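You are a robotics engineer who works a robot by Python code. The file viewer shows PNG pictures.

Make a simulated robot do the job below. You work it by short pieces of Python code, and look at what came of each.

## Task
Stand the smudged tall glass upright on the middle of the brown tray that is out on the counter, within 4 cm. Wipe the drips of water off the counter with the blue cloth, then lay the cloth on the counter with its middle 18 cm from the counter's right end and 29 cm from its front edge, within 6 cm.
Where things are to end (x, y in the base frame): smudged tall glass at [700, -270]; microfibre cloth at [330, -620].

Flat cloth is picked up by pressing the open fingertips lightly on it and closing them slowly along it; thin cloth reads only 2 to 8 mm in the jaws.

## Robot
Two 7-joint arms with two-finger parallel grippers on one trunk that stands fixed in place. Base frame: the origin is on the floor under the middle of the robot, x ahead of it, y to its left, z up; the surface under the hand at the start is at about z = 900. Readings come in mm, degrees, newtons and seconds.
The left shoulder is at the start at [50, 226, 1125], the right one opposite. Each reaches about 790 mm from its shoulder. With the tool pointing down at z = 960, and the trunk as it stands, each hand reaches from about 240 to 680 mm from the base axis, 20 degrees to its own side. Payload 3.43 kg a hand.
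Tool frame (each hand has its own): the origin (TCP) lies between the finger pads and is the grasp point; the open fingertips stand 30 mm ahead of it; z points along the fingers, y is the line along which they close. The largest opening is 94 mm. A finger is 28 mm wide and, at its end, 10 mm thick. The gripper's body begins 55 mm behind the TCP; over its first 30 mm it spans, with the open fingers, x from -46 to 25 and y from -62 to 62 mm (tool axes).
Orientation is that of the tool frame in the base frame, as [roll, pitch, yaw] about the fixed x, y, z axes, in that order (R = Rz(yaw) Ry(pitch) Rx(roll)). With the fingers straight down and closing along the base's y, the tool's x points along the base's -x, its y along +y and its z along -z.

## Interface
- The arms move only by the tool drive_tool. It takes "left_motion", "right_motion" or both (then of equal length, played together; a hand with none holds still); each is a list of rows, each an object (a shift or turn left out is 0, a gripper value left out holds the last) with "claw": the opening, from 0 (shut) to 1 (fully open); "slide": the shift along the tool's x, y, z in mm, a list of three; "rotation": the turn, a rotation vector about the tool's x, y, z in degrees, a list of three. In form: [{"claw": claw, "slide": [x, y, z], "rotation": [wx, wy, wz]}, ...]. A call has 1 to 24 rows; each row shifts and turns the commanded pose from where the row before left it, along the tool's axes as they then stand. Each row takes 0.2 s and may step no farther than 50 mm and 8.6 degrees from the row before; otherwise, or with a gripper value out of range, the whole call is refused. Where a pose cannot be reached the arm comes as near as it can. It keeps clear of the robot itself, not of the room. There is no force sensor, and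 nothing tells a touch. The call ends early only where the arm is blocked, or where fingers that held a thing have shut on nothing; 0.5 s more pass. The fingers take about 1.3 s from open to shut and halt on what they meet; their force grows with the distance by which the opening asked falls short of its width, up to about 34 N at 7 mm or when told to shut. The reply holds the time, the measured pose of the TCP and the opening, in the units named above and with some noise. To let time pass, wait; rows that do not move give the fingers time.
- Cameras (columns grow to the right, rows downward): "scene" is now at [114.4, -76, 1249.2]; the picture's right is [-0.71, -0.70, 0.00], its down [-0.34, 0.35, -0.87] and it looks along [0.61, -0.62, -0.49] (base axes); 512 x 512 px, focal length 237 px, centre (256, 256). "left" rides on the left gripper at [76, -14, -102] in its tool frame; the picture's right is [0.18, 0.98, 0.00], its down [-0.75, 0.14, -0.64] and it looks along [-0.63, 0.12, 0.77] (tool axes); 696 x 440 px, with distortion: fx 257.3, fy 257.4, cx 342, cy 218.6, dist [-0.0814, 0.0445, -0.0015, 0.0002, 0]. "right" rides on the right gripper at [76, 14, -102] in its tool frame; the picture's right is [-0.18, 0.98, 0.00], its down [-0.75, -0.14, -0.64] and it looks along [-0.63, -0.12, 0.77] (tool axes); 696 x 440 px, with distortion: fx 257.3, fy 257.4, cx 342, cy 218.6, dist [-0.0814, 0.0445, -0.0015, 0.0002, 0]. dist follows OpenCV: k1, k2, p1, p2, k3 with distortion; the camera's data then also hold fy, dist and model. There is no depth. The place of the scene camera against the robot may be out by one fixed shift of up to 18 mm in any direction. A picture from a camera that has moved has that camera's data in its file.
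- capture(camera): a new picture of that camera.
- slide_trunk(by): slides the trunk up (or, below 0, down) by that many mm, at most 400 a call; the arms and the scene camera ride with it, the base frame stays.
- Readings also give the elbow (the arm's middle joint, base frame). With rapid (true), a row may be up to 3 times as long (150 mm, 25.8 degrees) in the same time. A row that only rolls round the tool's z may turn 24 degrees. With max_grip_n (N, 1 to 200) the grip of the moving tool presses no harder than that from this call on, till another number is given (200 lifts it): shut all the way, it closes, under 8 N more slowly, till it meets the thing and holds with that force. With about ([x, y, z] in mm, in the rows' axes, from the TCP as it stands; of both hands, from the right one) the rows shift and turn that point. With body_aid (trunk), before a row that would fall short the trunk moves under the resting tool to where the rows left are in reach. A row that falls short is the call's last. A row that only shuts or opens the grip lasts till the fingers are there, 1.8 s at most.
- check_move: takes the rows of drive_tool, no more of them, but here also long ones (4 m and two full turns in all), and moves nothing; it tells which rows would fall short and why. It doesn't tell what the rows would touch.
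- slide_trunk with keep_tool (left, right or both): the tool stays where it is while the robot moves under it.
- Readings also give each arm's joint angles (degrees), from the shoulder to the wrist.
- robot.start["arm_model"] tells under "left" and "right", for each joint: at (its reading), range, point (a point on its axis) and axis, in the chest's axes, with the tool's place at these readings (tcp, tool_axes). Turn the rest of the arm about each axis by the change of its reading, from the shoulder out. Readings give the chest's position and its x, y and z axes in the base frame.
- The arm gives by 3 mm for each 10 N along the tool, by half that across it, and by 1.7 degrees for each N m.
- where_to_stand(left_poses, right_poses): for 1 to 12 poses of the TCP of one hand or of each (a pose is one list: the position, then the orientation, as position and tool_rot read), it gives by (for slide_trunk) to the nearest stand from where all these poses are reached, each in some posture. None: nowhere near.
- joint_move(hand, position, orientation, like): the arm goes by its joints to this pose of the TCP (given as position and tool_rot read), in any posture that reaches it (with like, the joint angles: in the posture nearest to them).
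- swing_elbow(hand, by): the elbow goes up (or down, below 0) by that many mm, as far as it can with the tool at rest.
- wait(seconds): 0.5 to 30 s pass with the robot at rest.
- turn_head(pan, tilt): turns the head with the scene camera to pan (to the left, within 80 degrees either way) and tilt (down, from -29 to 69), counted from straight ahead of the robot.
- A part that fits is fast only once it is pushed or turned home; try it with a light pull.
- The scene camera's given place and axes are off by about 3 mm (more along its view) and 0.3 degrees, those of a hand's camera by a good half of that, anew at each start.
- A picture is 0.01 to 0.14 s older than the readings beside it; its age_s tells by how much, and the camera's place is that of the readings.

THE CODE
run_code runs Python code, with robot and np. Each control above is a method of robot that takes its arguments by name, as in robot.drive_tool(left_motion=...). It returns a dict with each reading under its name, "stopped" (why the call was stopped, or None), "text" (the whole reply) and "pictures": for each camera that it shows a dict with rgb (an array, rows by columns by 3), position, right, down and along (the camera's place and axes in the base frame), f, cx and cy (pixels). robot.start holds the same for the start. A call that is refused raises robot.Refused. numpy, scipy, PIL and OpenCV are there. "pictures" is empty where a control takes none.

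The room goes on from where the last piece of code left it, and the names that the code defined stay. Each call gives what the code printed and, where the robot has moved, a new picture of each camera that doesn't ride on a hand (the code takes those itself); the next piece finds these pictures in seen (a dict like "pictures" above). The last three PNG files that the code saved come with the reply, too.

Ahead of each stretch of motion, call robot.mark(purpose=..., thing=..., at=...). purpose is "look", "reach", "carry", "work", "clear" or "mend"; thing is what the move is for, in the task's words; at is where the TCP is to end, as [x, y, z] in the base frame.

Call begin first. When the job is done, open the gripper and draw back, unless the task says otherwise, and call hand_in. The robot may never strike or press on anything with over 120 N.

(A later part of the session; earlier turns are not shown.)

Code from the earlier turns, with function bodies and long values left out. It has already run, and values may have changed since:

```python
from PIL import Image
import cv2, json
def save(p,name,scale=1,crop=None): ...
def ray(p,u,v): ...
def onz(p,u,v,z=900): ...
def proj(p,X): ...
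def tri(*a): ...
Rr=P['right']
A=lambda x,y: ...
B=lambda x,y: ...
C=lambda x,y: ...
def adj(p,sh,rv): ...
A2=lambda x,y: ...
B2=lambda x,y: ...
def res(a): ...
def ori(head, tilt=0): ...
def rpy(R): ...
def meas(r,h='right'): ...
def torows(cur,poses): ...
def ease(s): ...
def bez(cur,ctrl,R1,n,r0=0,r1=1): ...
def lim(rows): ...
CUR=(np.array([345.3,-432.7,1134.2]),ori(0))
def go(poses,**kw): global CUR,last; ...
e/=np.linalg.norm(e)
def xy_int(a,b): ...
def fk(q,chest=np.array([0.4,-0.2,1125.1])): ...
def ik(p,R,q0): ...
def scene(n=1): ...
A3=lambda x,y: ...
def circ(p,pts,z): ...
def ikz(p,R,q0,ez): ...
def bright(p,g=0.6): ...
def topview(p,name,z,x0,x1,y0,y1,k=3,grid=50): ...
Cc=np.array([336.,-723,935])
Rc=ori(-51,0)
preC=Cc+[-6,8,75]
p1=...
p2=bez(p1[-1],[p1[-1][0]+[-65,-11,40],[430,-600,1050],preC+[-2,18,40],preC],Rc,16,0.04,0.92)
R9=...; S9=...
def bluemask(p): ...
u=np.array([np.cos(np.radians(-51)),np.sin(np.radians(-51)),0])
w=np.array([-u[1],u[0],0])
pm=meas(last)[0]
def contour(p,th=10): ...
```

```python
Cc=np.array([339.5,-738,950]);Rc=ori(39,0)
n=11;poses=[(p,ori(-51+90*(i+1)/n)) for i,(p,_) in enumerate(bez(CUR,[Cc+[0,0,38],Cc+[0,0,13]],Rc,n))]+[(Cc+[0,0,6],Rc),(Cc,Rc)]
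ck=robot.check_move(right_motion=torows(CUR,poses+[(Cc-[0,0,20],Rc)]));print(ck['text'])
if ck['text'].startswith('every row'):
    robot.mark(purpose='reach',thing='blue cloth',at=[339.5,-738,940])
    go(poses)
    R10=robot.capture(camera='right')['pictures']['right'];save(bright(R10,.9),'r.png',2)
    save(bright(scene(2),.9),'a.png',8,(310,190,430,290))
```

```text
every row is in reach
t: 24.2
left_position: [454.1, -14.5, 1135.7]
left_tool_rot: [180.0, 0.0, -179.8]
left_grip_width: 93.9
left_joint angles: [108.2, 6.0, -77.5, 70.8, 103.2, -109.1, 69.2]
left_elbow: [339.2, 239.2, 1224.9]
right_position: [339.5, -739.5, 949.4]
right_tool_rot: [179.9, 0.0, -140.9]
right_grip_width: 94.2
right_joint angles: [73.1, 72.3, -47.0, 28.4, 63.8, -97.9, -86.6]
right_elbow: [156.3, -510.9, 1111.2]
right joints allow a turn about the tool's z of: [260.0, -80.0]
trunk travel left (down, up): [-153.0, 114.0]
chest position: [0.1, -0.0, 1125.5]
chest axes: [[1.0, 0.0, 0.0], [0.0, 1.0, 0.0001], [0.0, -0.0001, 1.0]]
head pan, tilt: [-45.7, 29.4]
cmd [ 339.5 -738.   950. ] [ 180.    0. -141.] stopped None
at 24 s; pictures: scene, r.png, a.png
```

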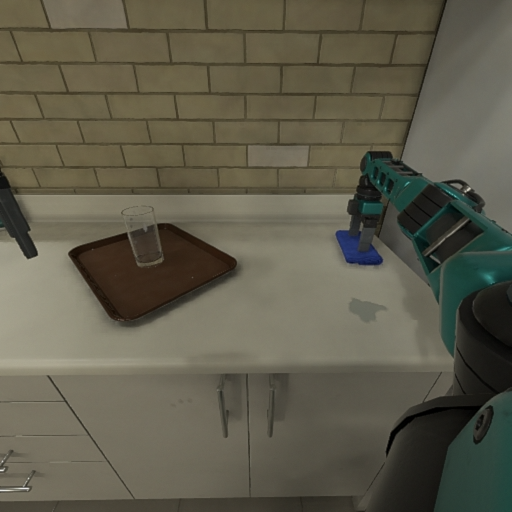

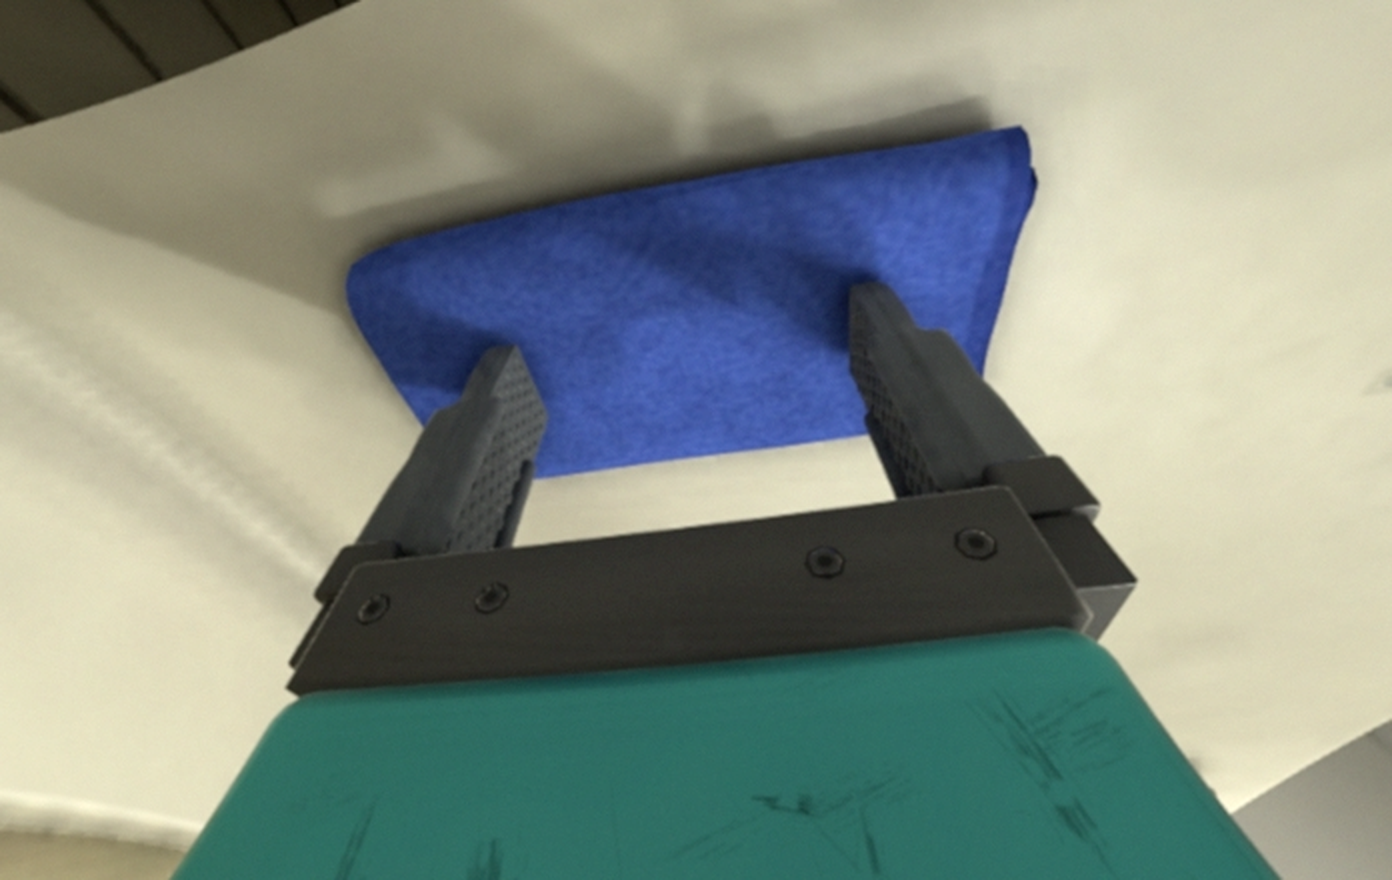

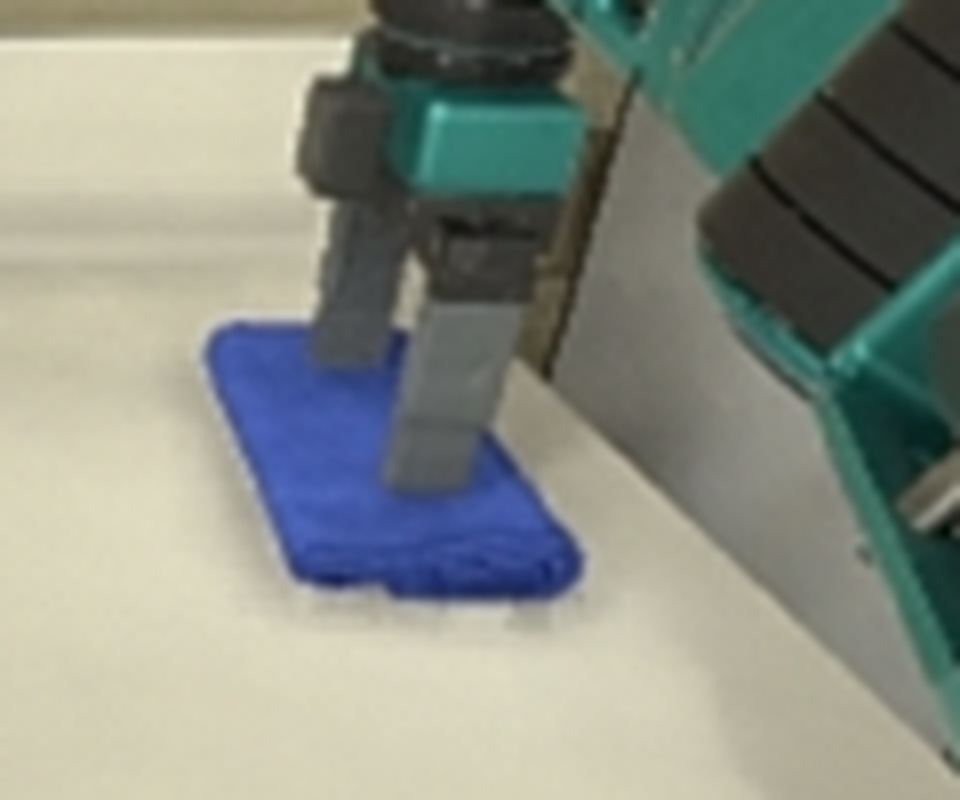

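```python
def go(poses,**kw):
    global CUR,last
    last=robot.drive_tool(right_motion=torows(CUR,poses),**kw)
    CUR=(np.array(poses[-1][0],float),poses[-1][1])
    print('t',last['t'],'cmd',CUR[0],'meas',last['right_position'],last['right_tool_rot'],'w',last['right_grip_width'],'q',last['right_joint angles'],'el',last['right_elbow'],round(np.dot(last['right_elbow'],e)),'stopped',last['stopped'])
    return last
for z in(942,937):
    go([(np.r_[Cc[:2],(CUR[0][2]+z)/2],Rc),(np.r_[Cc[:2],z],Rc)])
    if last['right_position'][2]-z>0.8: break
R10=robot.capture(camera='right')['pictures']['right'];save(bright(R10,.9),'r.png',2)
save(bright(scene(2),.9),'a.png',8,(310,190,430,290))
```

```text
t 24.9 cmd [ 339.5 -738.   942. ] meas [339.3, -738.2, 943.2] [179.9, -0.1, -141.2] w 94.2 q [71.8, 72.1, -46.8, 28.0, 64.4, -96.9, -86.7] el [155.8, -508.9, 1108.2] -248 stopped None
at 25 s; pictures: scene, r.png, a.png
```

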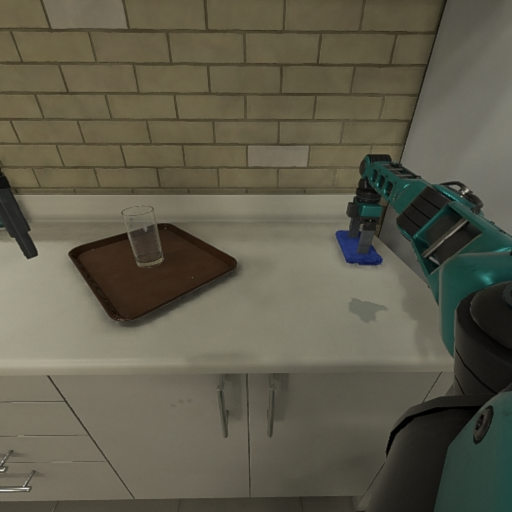

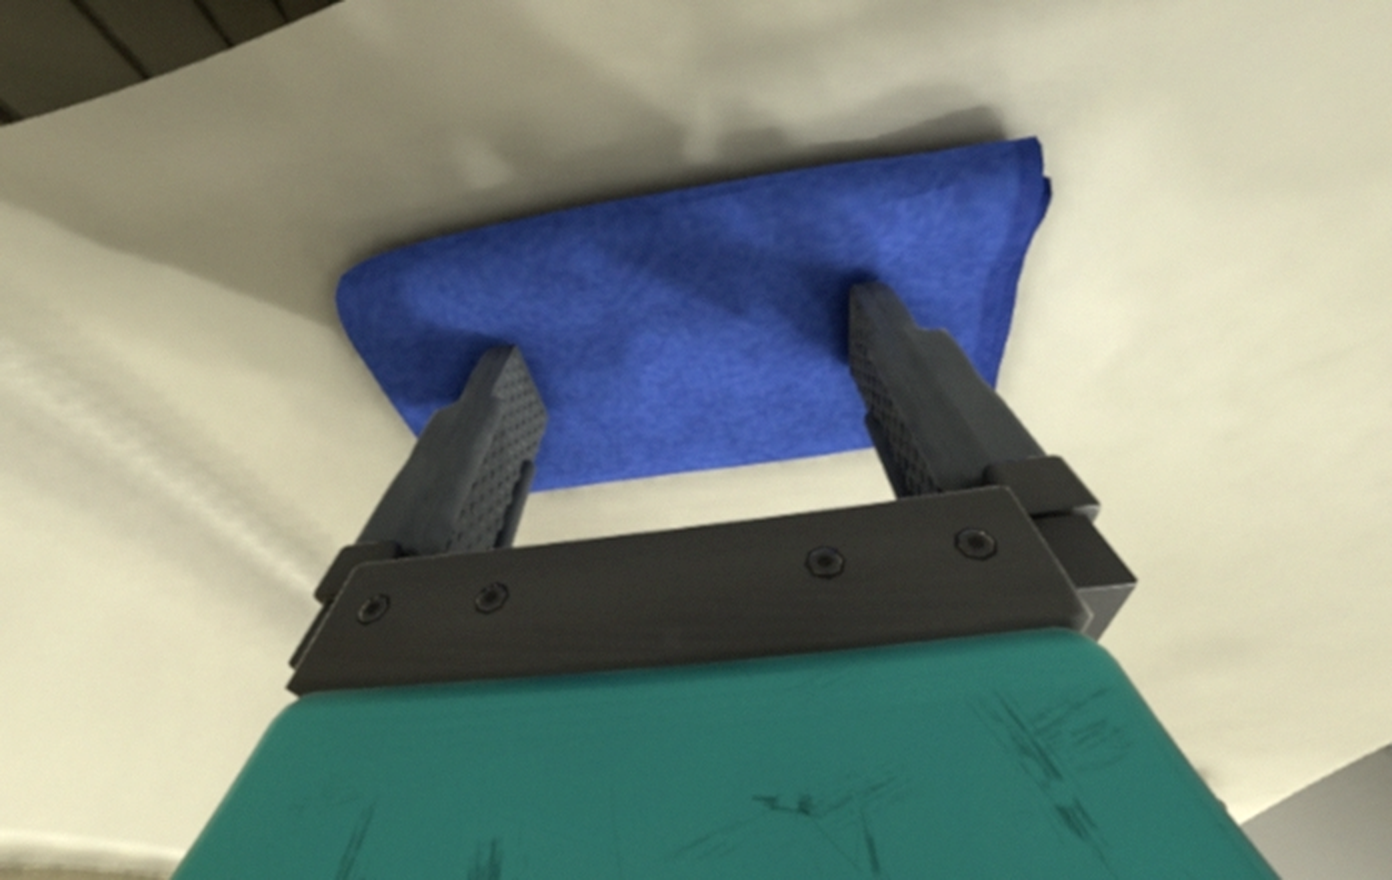

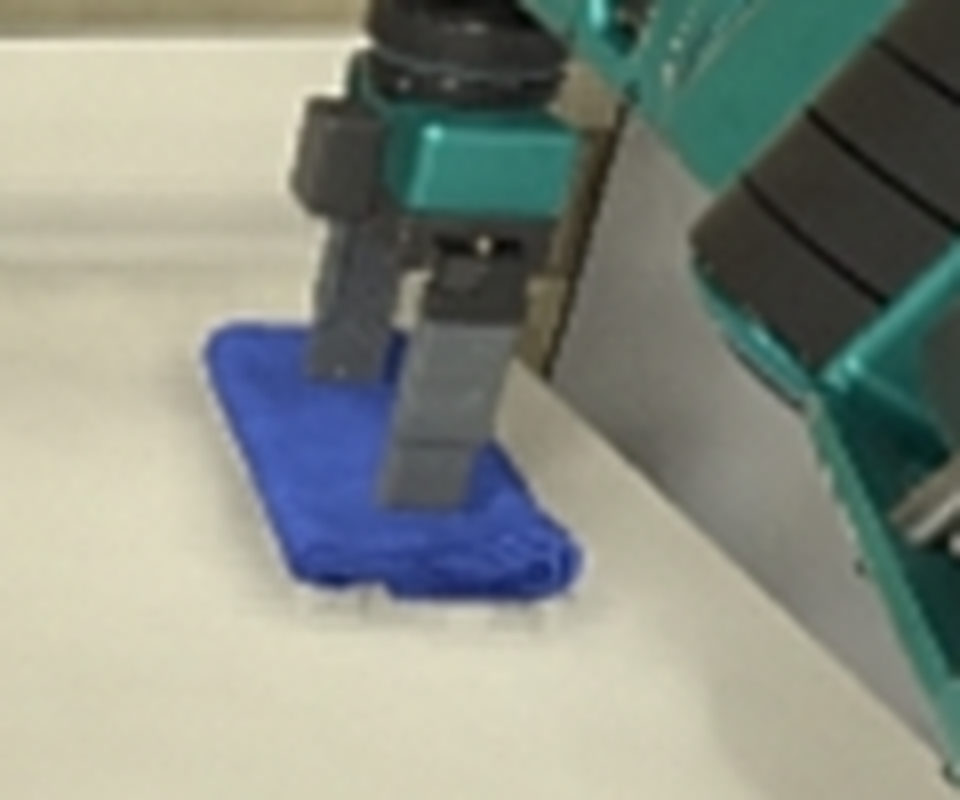

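```python
pz=np.r_[Cc[:2],939]
poses=[(pz,Rc,1)]+[(pz,Rc,c) for c in np.linspace(1,0,13)[1:]]
go(poses,max_grip_n=200)
R11=robot.capture(camera='right')['pictures']['right'];save(bright(R11,.9),'r.png',2)
save(bright(scene(2),.9),'a.png',8,(310,190,430,290))
```

```text
t 30.3 cmd [ 339.5 -738.   939. ] meas [338.7, -736.3, 943.0] [-179.8, 0.2, -141.1] w 23.4 q [70.2, 72.8, -46.1, 29.7, 65.6, -96.8, -85.6] el [150.8, -511.0, 1105.4] -253 stopped stopped in row 10 (right hand): the held thing left the tool; the commanded pose is now the measured one
at 30 s; pictures: scene, r.png, a.png
```

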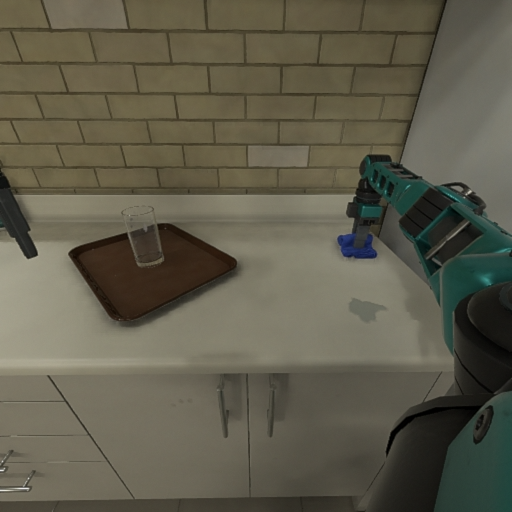

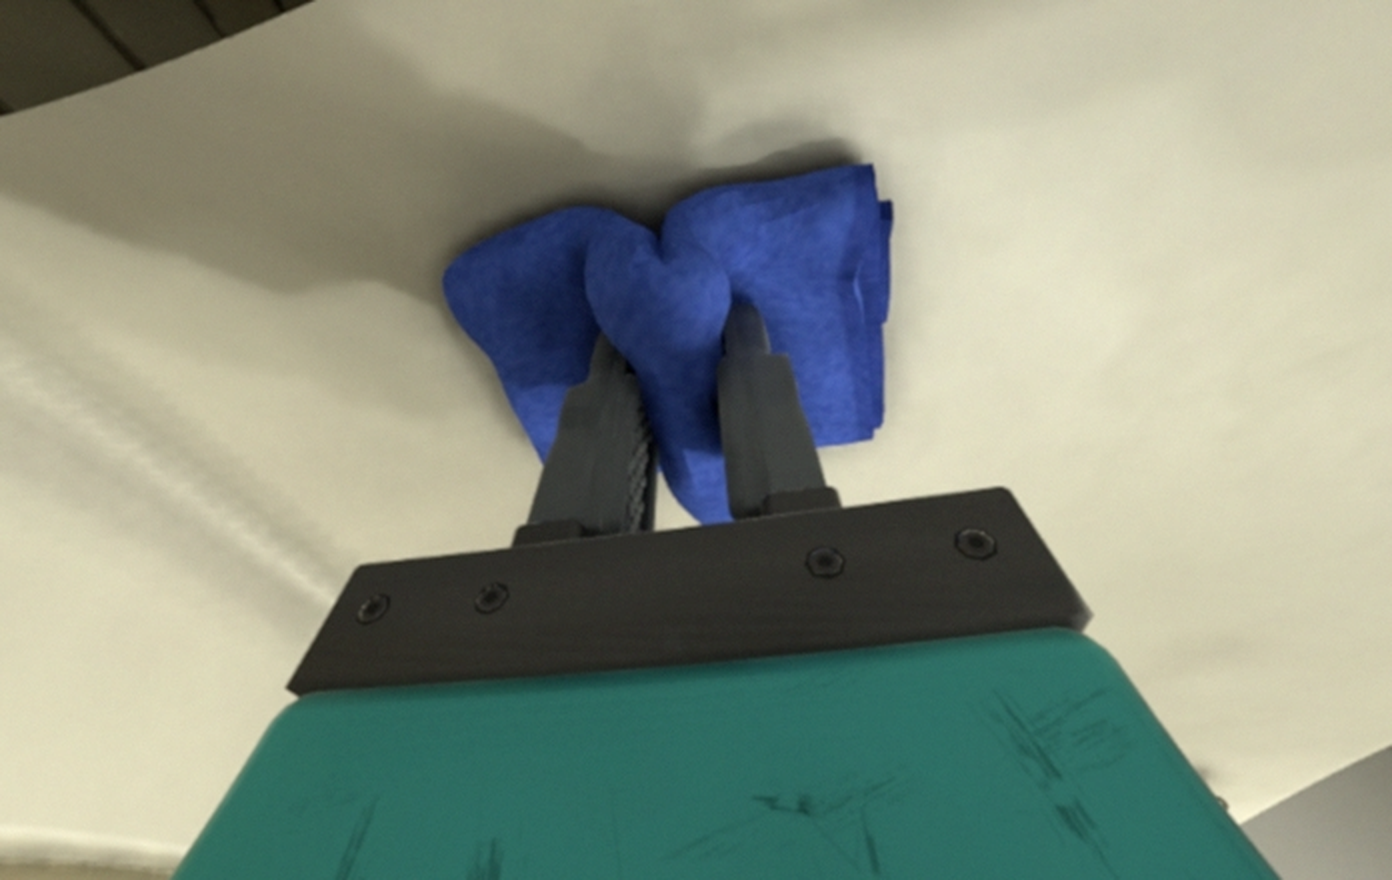

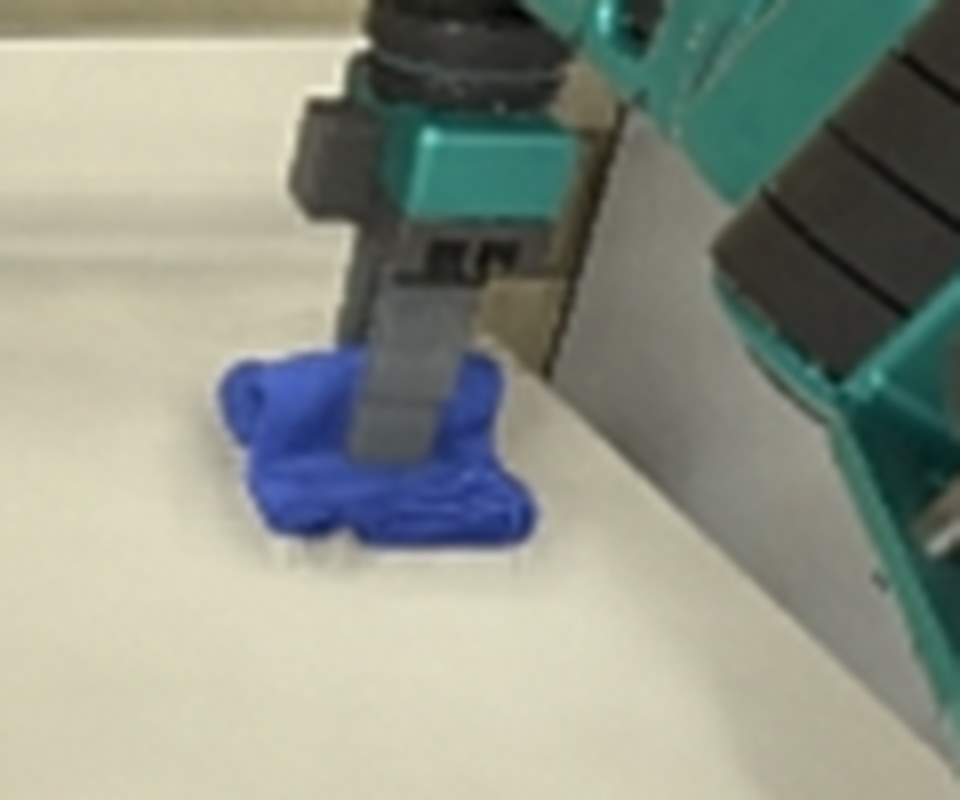

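```python
CUR=meas(last)
def go(poses,**kw):
    global CUR,last
    last=robot.drive_tool(right_motion=torows(CUR,poses),**kw)
    CUR=meas(last) if last['stopped'] else (np.array(poses[-1][0],float),poses[-1][1])
    print('t',last['t'],'cmd',CUR[0],'meas',last['right_position'],last['right_tool_rot'],'w',last['right_grip_width'],'q',last['right_joint angles'],'el',last['right_elbow'],round(np.dot(last['right_elbow'],e)),'stopped',last['stopped'])
    return last
go([(CUR[0],CUR[1],0)])
R11=robot.capture(camera='right')['pictures']['right'];save(bright(R11,.9),'r.png',2)
S11=scene(4);topview(bright(S11,1),'a.png',900,80,420,-700,-300)
q=np.array(last['right_joint angles']);cur=CUR
for tg in[[260,-560,970],[210,-495,942],[180,-458,942],[170,-520,942]]:
    for p,R in bez(cur,[tg],Rc,6): q,er=ik(p,R,q)
    cur=(np.array(tg,float),Rc);el=fk(q)[2][3];print(tg,q.round(),round(er,1),el,round(el@e))
```

```text
t 30.9 cmd [ 338.7 -736.3  943. ] meas [339.0, -738.7, 943.1] [-179.9, 0.1, -141.1] w 15.9 q [70.9, 72.5, -46.2, 29.1, 65.0, -96.9, -86.0] el [153.5, -511.7, 1107.3] -252 stopped None
[260, -560, 970] [ 57. 113. -62. 105. 101. -84. -44.] 0.0 [ -29.5 -512.9 1187.5] -382
[210, -495, 942] [ 59. 123. -71. 125.  99. -74. -36.] 0.0 [ -74.4 -490.5 1208.9] -398
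[180, -458, 942] [ 60. 130. -73. 135.  99. -72. -32.] 0.0 [-100.7 -472.3 1220.3] -404
[170, -520, 942] [ 61. 131. -76. 124. 101. -72. -45.] 0.0 [-106.9 -469.  1218.8] -406
at 31 s; pictures: scene, r.png, a.png
```

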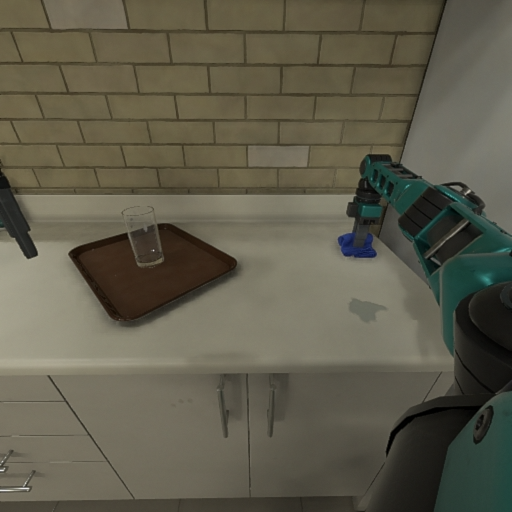

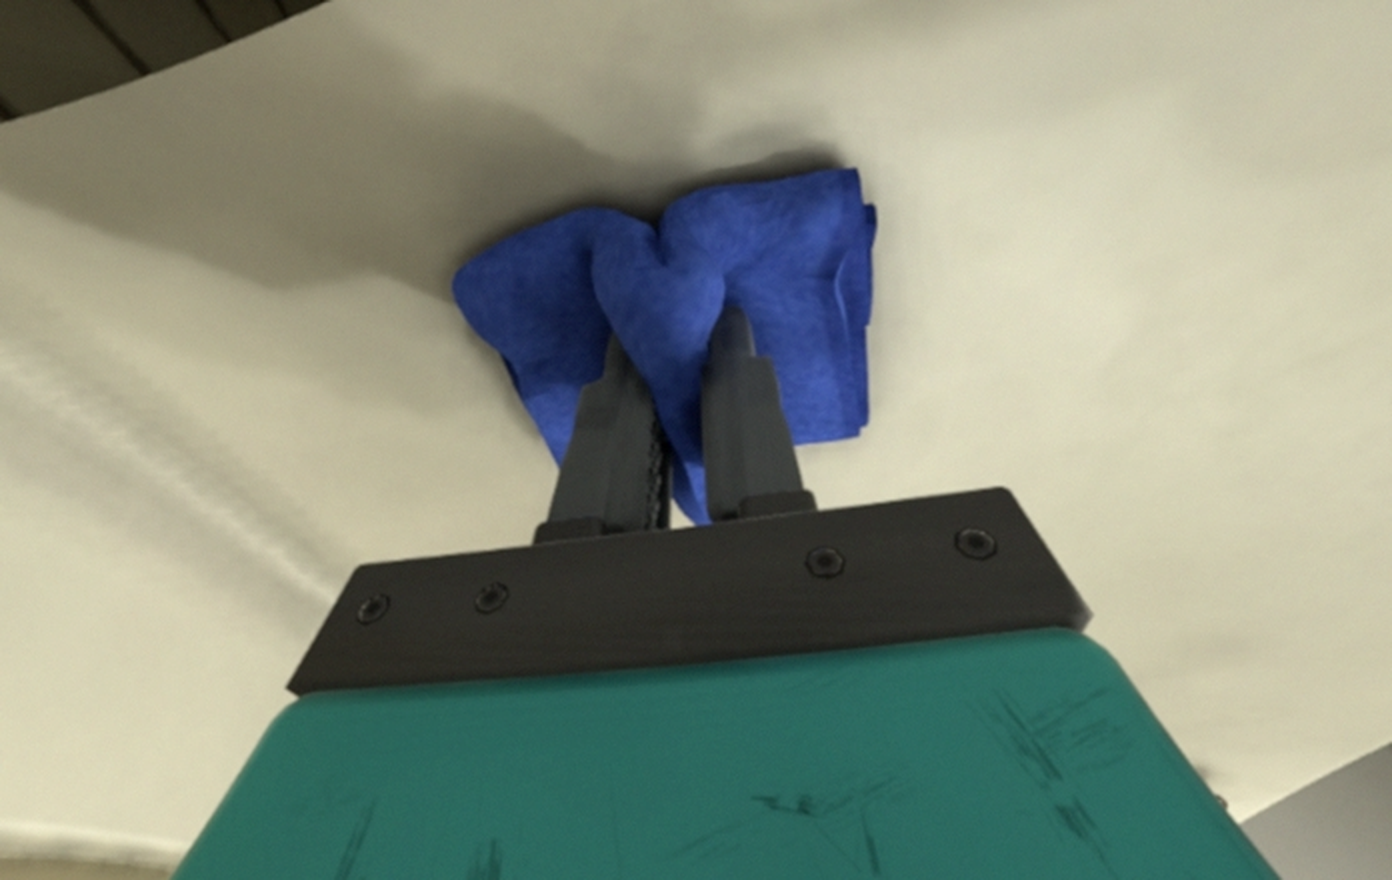

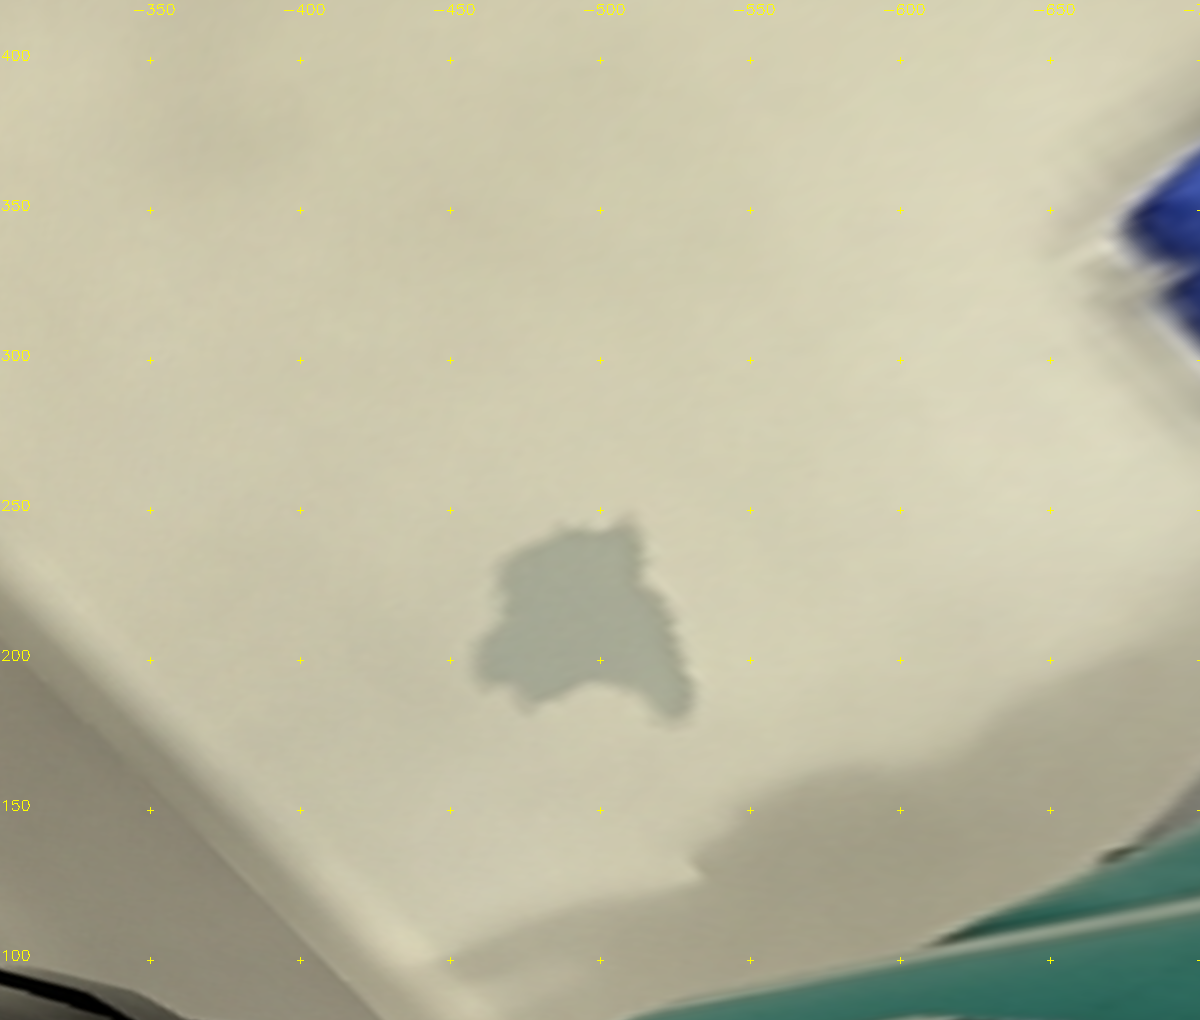

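```python
UW=lambda a,b,z:a*u+b*w+[0,0,z]
st=UW(622,-163,944);print(st)
poses=bez(CUR,[CUR[0]+[-3,4,42],st+[8,-15,40],st],Rc,9);print(lim(torows(CUR,poses)))
robot.mark(purpose='carry',thing='blue cloth',at=st.tolist())
go(poses)
R12=robot.capture(camera='right')['pictures']['right'];save(bright(R12,.9),'r.png',2)
save(bright(scene(2),.9),'a.png',6,(290,200,460,380))
```

```text
[ 264.8 -586.   944. ]
(np.float64(26.061410821365754), np.float64(0.042))
t 33.1 cmd [ 264.8 -586.   944. ] meas [267.2, -587.3, 944.2] [-179.7, 0.0, -141.1] w 15.1 q [48.8, 110.9, -61.9, 98.1, 102.0, -77.1, -49.4] el [-13.6, -516.3, 1192.8] -374 stopped None
at 33 s; pictures: scene, r.png, a.png
```

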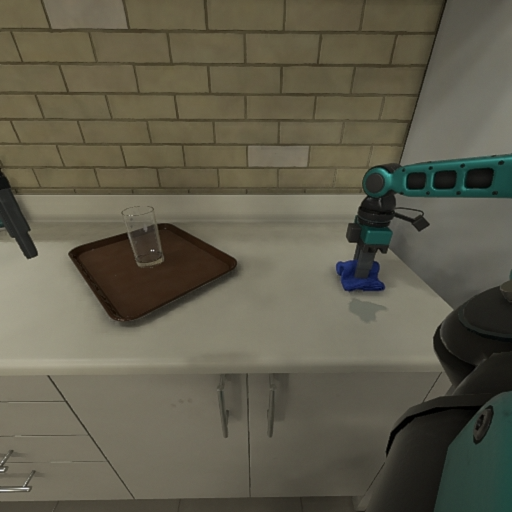

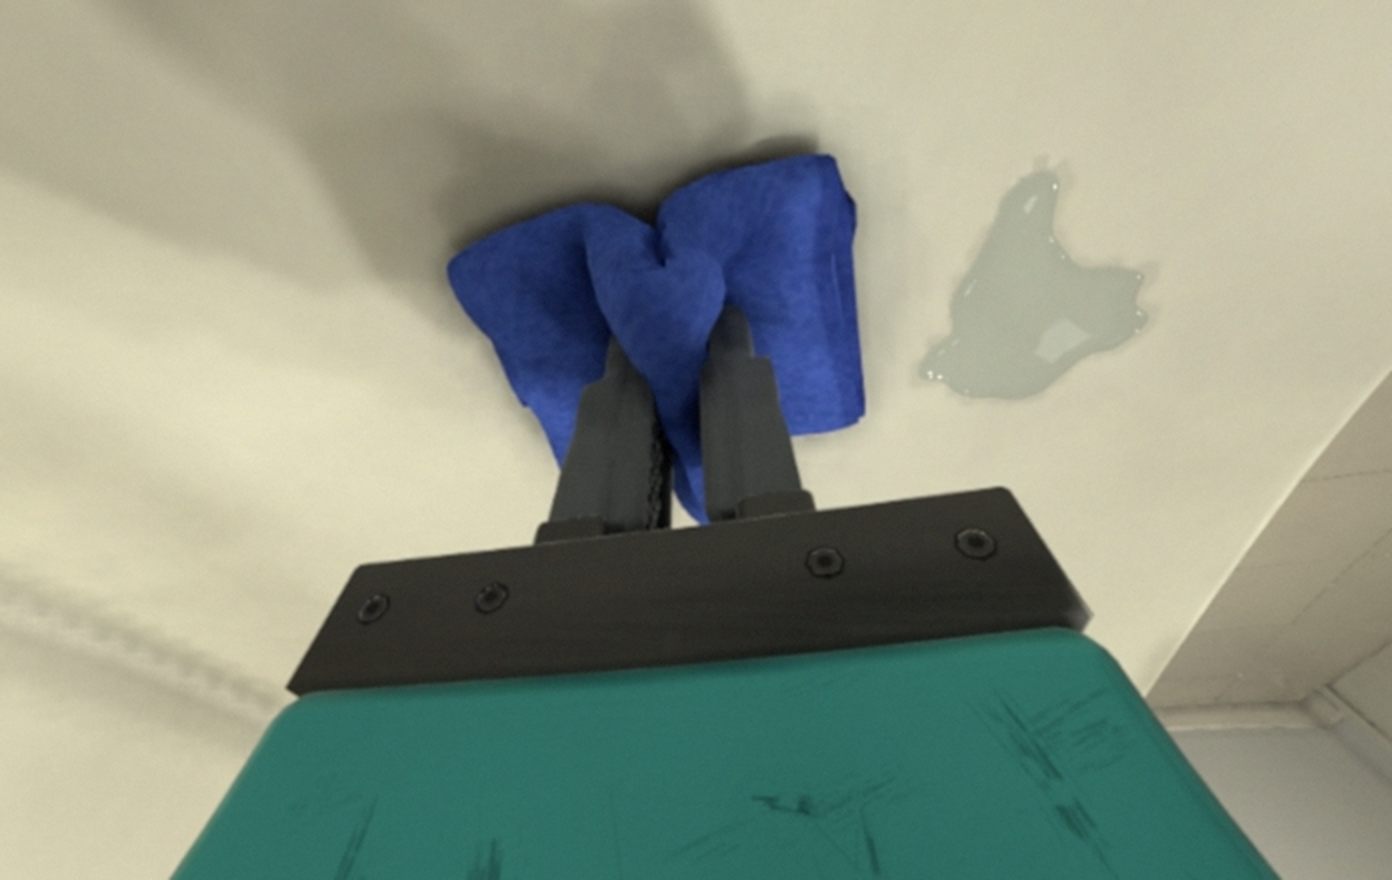

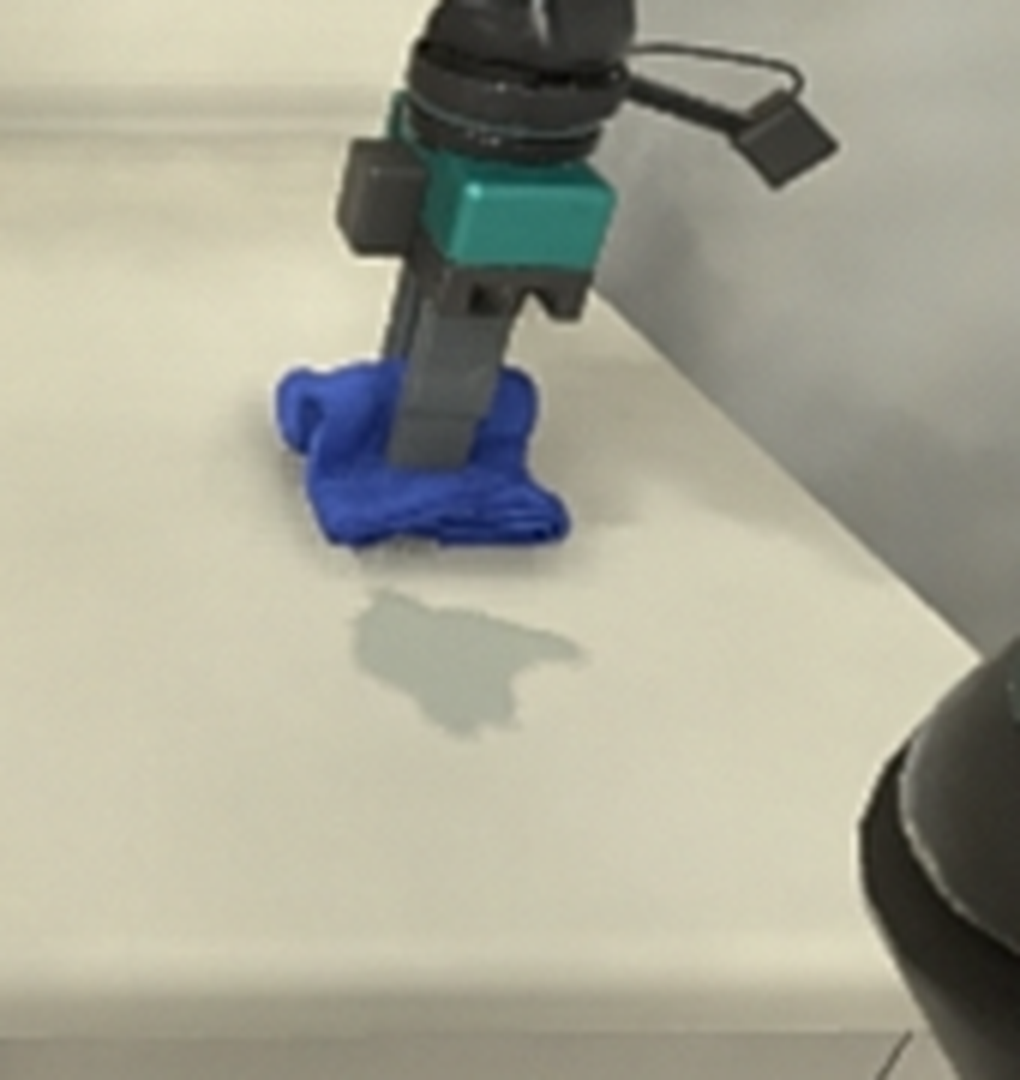

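```python
def resample(pts,n):
    pts=np.array(pts,float);al=np.r_[0,np.cumsum(np.linalg.norm(np.diff(pts,axis=0),axis=1))]
    return [np.array([np.interp(s,al,pts[:,k]) for k in range(3)]) for s in np.linspace(0,al[-1],n+1)[1:]]
zw=940.5
path=[CUR[0],UW(608,-164,zw)]+[UW(490-14*np.sin(a),-151-14*np.cos(a),zw) for a in np.linspace(0,np.pi,9)]+[UW(628,-137,zw)]
poses=[(p,Rc) for p in resample(path,24)]
ck=robot.check_move(right_motion=torows(CUR,poses));print(ck['text'])
if ck['text'].startswith('every row'):
    robot.mark(purpose='work',thing='drips of water',at=poses[-1][0].tolist())
    go(poses)
    R13=robot.capture(camera='right')['pictures']['right'];save(bright(R13,.9),'r.png',2)
    S13=scene(4);save(bright(S13,.9),'a.png',6,(290,200,460,380))
```

```text
every row is in reach
t 38.3 cmd [ 288.7 -574.3  940.5] meas [289.9, -573.7, 940.6] [179.8, -0.1, -141.4] w 15.1 q [47.3, 106.4, -57.8, 97.4, 100.1, -79.8, -45.4] el [2.7, -520.8, 1179.3] -365 stopped None
at 38 s; pictures: scene, r.png, a.png
```

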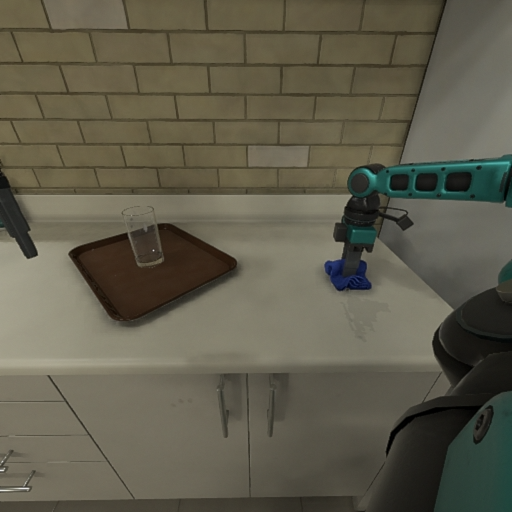

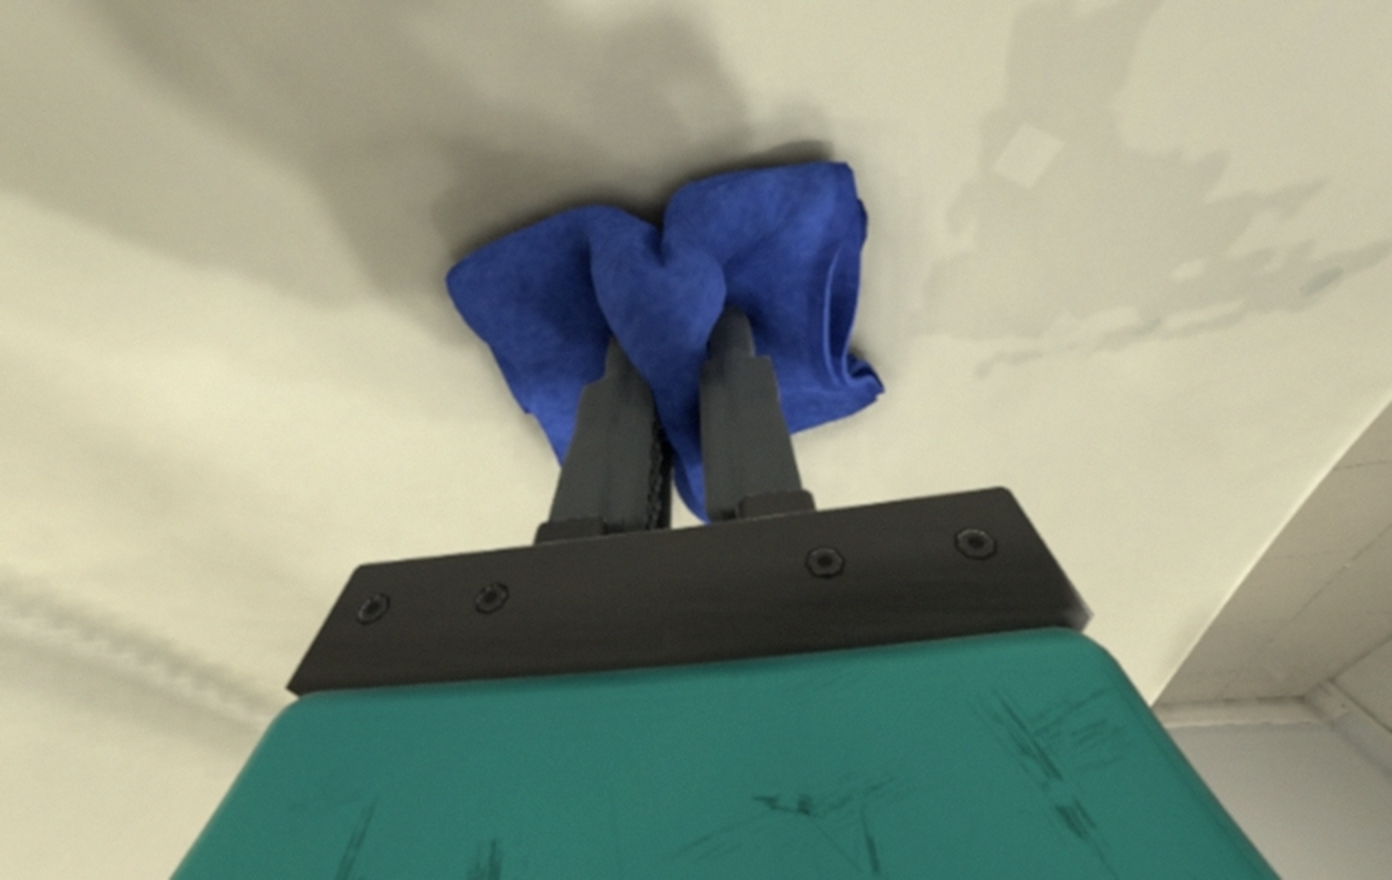

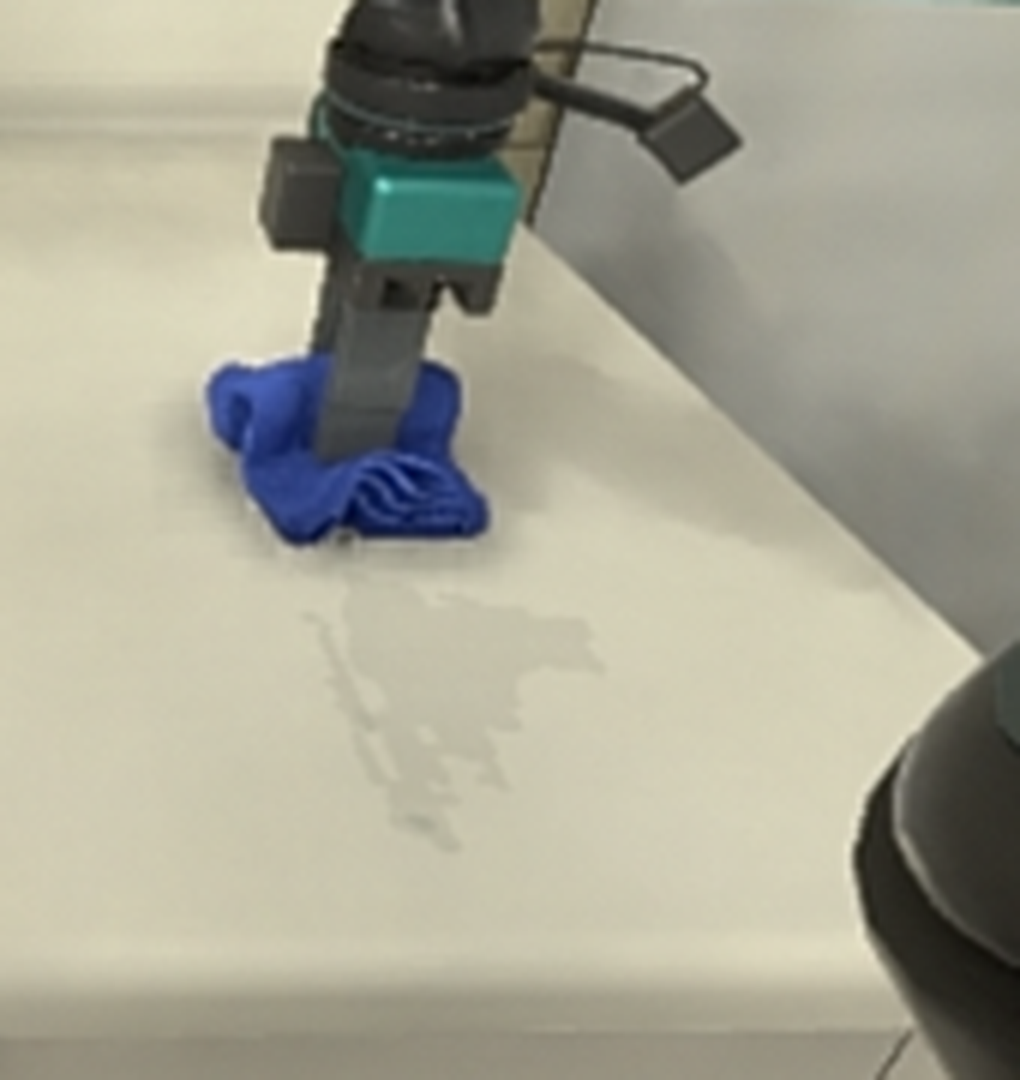

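```python
def uwview(p,name,z=900,u0=380,u1=720,w0=-270,w1=-40,k=4,gain=4):
    us=np.arange(u1,u0,-1/k);ws=np.arange(w1,w0,-1/k);U,W=np.meshgrid(us,ws,indexing='ij')
    uv=proj(p,U.reshape(-1,1)*u+W.reshape(-1,1)*w+[0,0,z])-.5
    im=cv2.remap(np.asarray(p['rgb'],np.float32),uv[:,0].reshape(U.shape).astype('f'),uv[:,1].reshape(U.shape).astype('f'),cv2.INTER_CUBIC)
    m=np.median(im[im.sum(2)>150],0);im=np.clip((im-m)*gain+150,0,255).astype(np.uint8)
    for a in range(400,u1,50):
        cv2.putText(im,str(a),(0,int((u1-a)*k)),0,.6,(255,0,0))
        for b in range(-250,w1,50):
            cv2.drawMarker(im,(int((w1-b)*k),int((u1-a)*k)),(255,0,0),0,7);cv2.putText(im,str(b),(int((w1-b)*k)-18,14),0,.6,(255,0,0))
    Image.fromarray(im).save(name)
uwview(S13,'a.png');uwview(R13,'b.png')
```

```text
at 38 s; pictures: a.png, b.png
```

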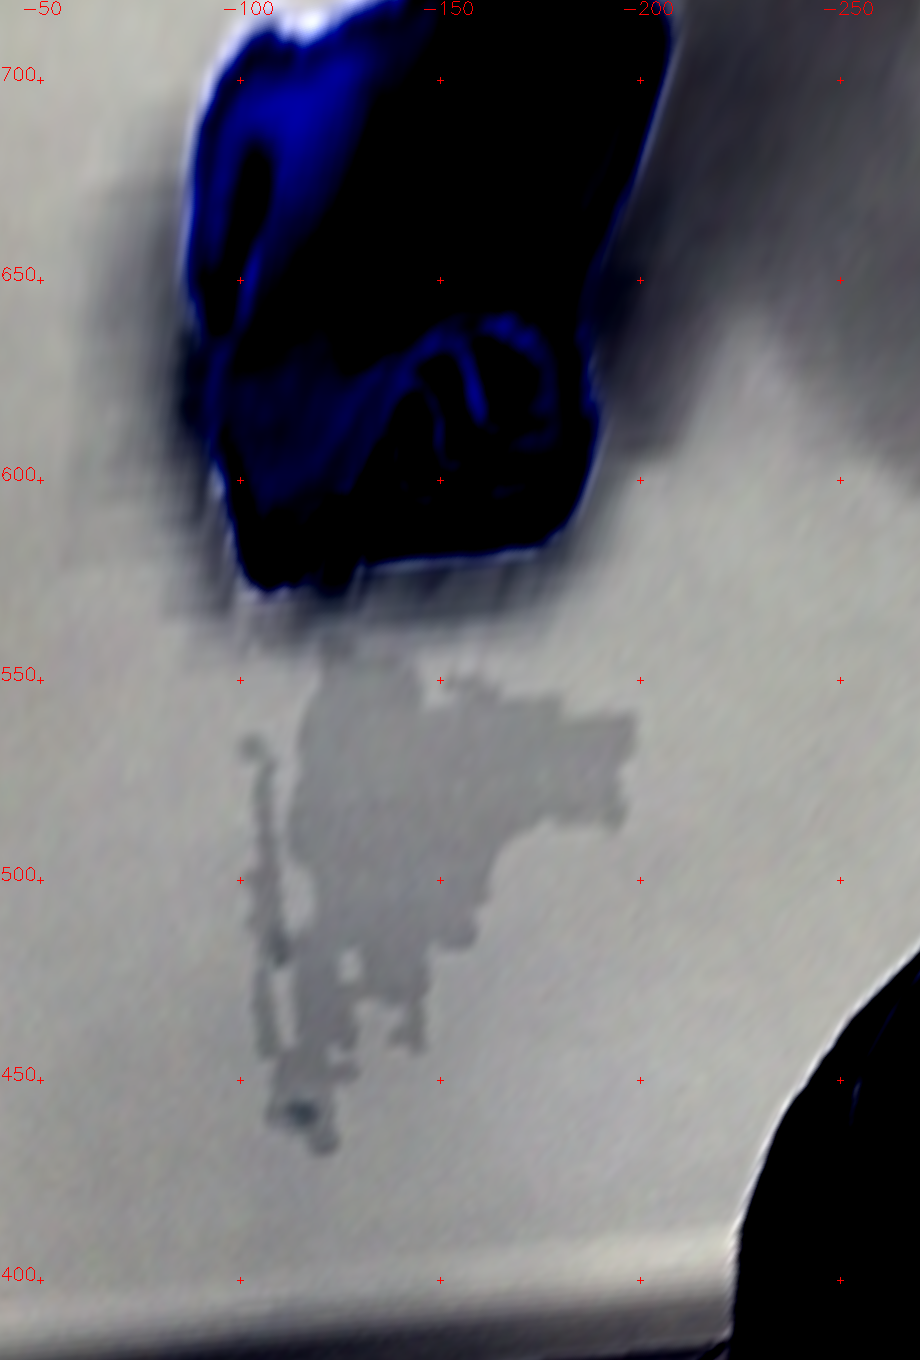

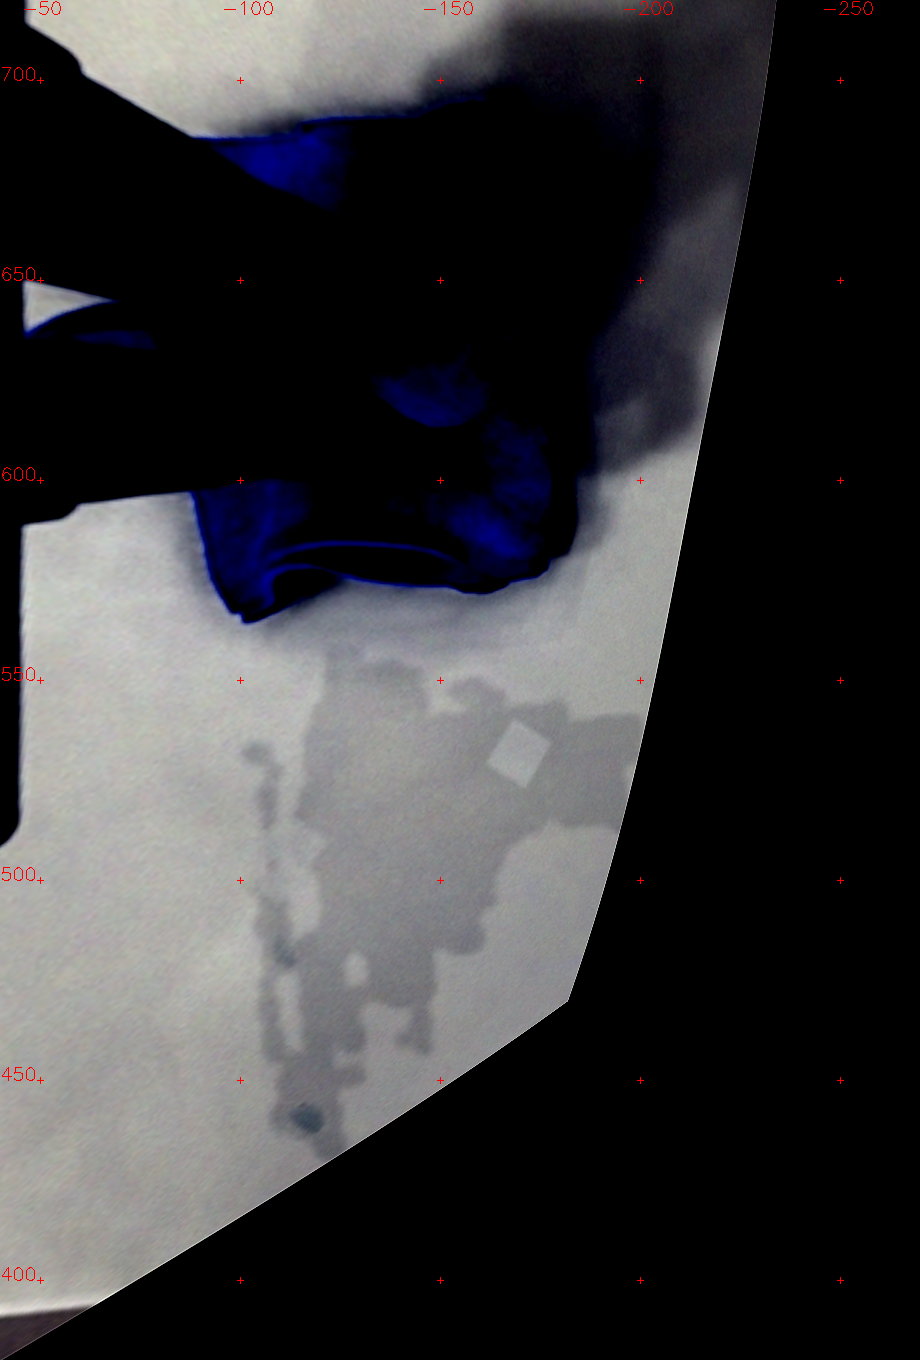

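```python
from scipy.interpolate import splprep,splev
zw=937.5
k=np.array([(628,-137),(585,-123),(530,-114),(480,-112),(452,-115),(447,-126),(462,-142),(495,-160),(530,-173),(570,-170),(605,-155),(632,-141)])
tck,_=splprep(k.T,s=0);cv=np.array(splev(np.linspace(0,1,200),tck)).T
pts=resample([UW(a,b,zw) for a,b in cv],24);pts[0][2]=939
poses=[(p,Rc) for p in pts]
q=np.array(last['right_joint angles']);es=[]
for p,R in poses: q,er=ik(p,R,q);es.append((round(fk(q)[2][3]@e),round(q[3])))
print(es)
ck=robot.check_move(right_motion=torows(CUR,poses));print(ck['text'])
if ck['text'].startswith('every row') and min(a for a,b in es)>-408:
    robot.mark(purpose='work',thing='drips of water',at=poses[-1][0].tolist())
    go(poses)
    R14=robot.capture(camera='right')['pictures']['right'];save(bright(R14,.9),'r.png',2)
    S14=scene(4);save(bright(S14,.9),'a.png',6,(290,200,460,380));uwview(S14,'b.png')
```

```text
[(-368, 102), (-370, 106), (-373, 110), (-376, 114), (-378, 118), (-381, 122), (-383, 126), (-386, 130), (-387, 133), (-389, 137), (-391, 140), (-394, 140), (-395, 137), (-395, 133), (-395, 130), (-394, 126), (-394, 122), (-392, 119), (-390, 115), (-386, 111), (-382, 108), (-377, 104), (-372, 101), (-365, 97)]
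every row is in reach
t 43.4 cmd [ 288.2 -579.9  937.5] meas [287.9, -579.7, 941.2] [179.8, -0.2, -141.3] w 15.2 q [48.5, 106.5, -59.1, 96.5, 99.8, -80.0, -46.4] el [3.6, -522.6, 1182.6] -366 stopped None
at 43 s; pictures: scene, r.png, a.png, b.png
```

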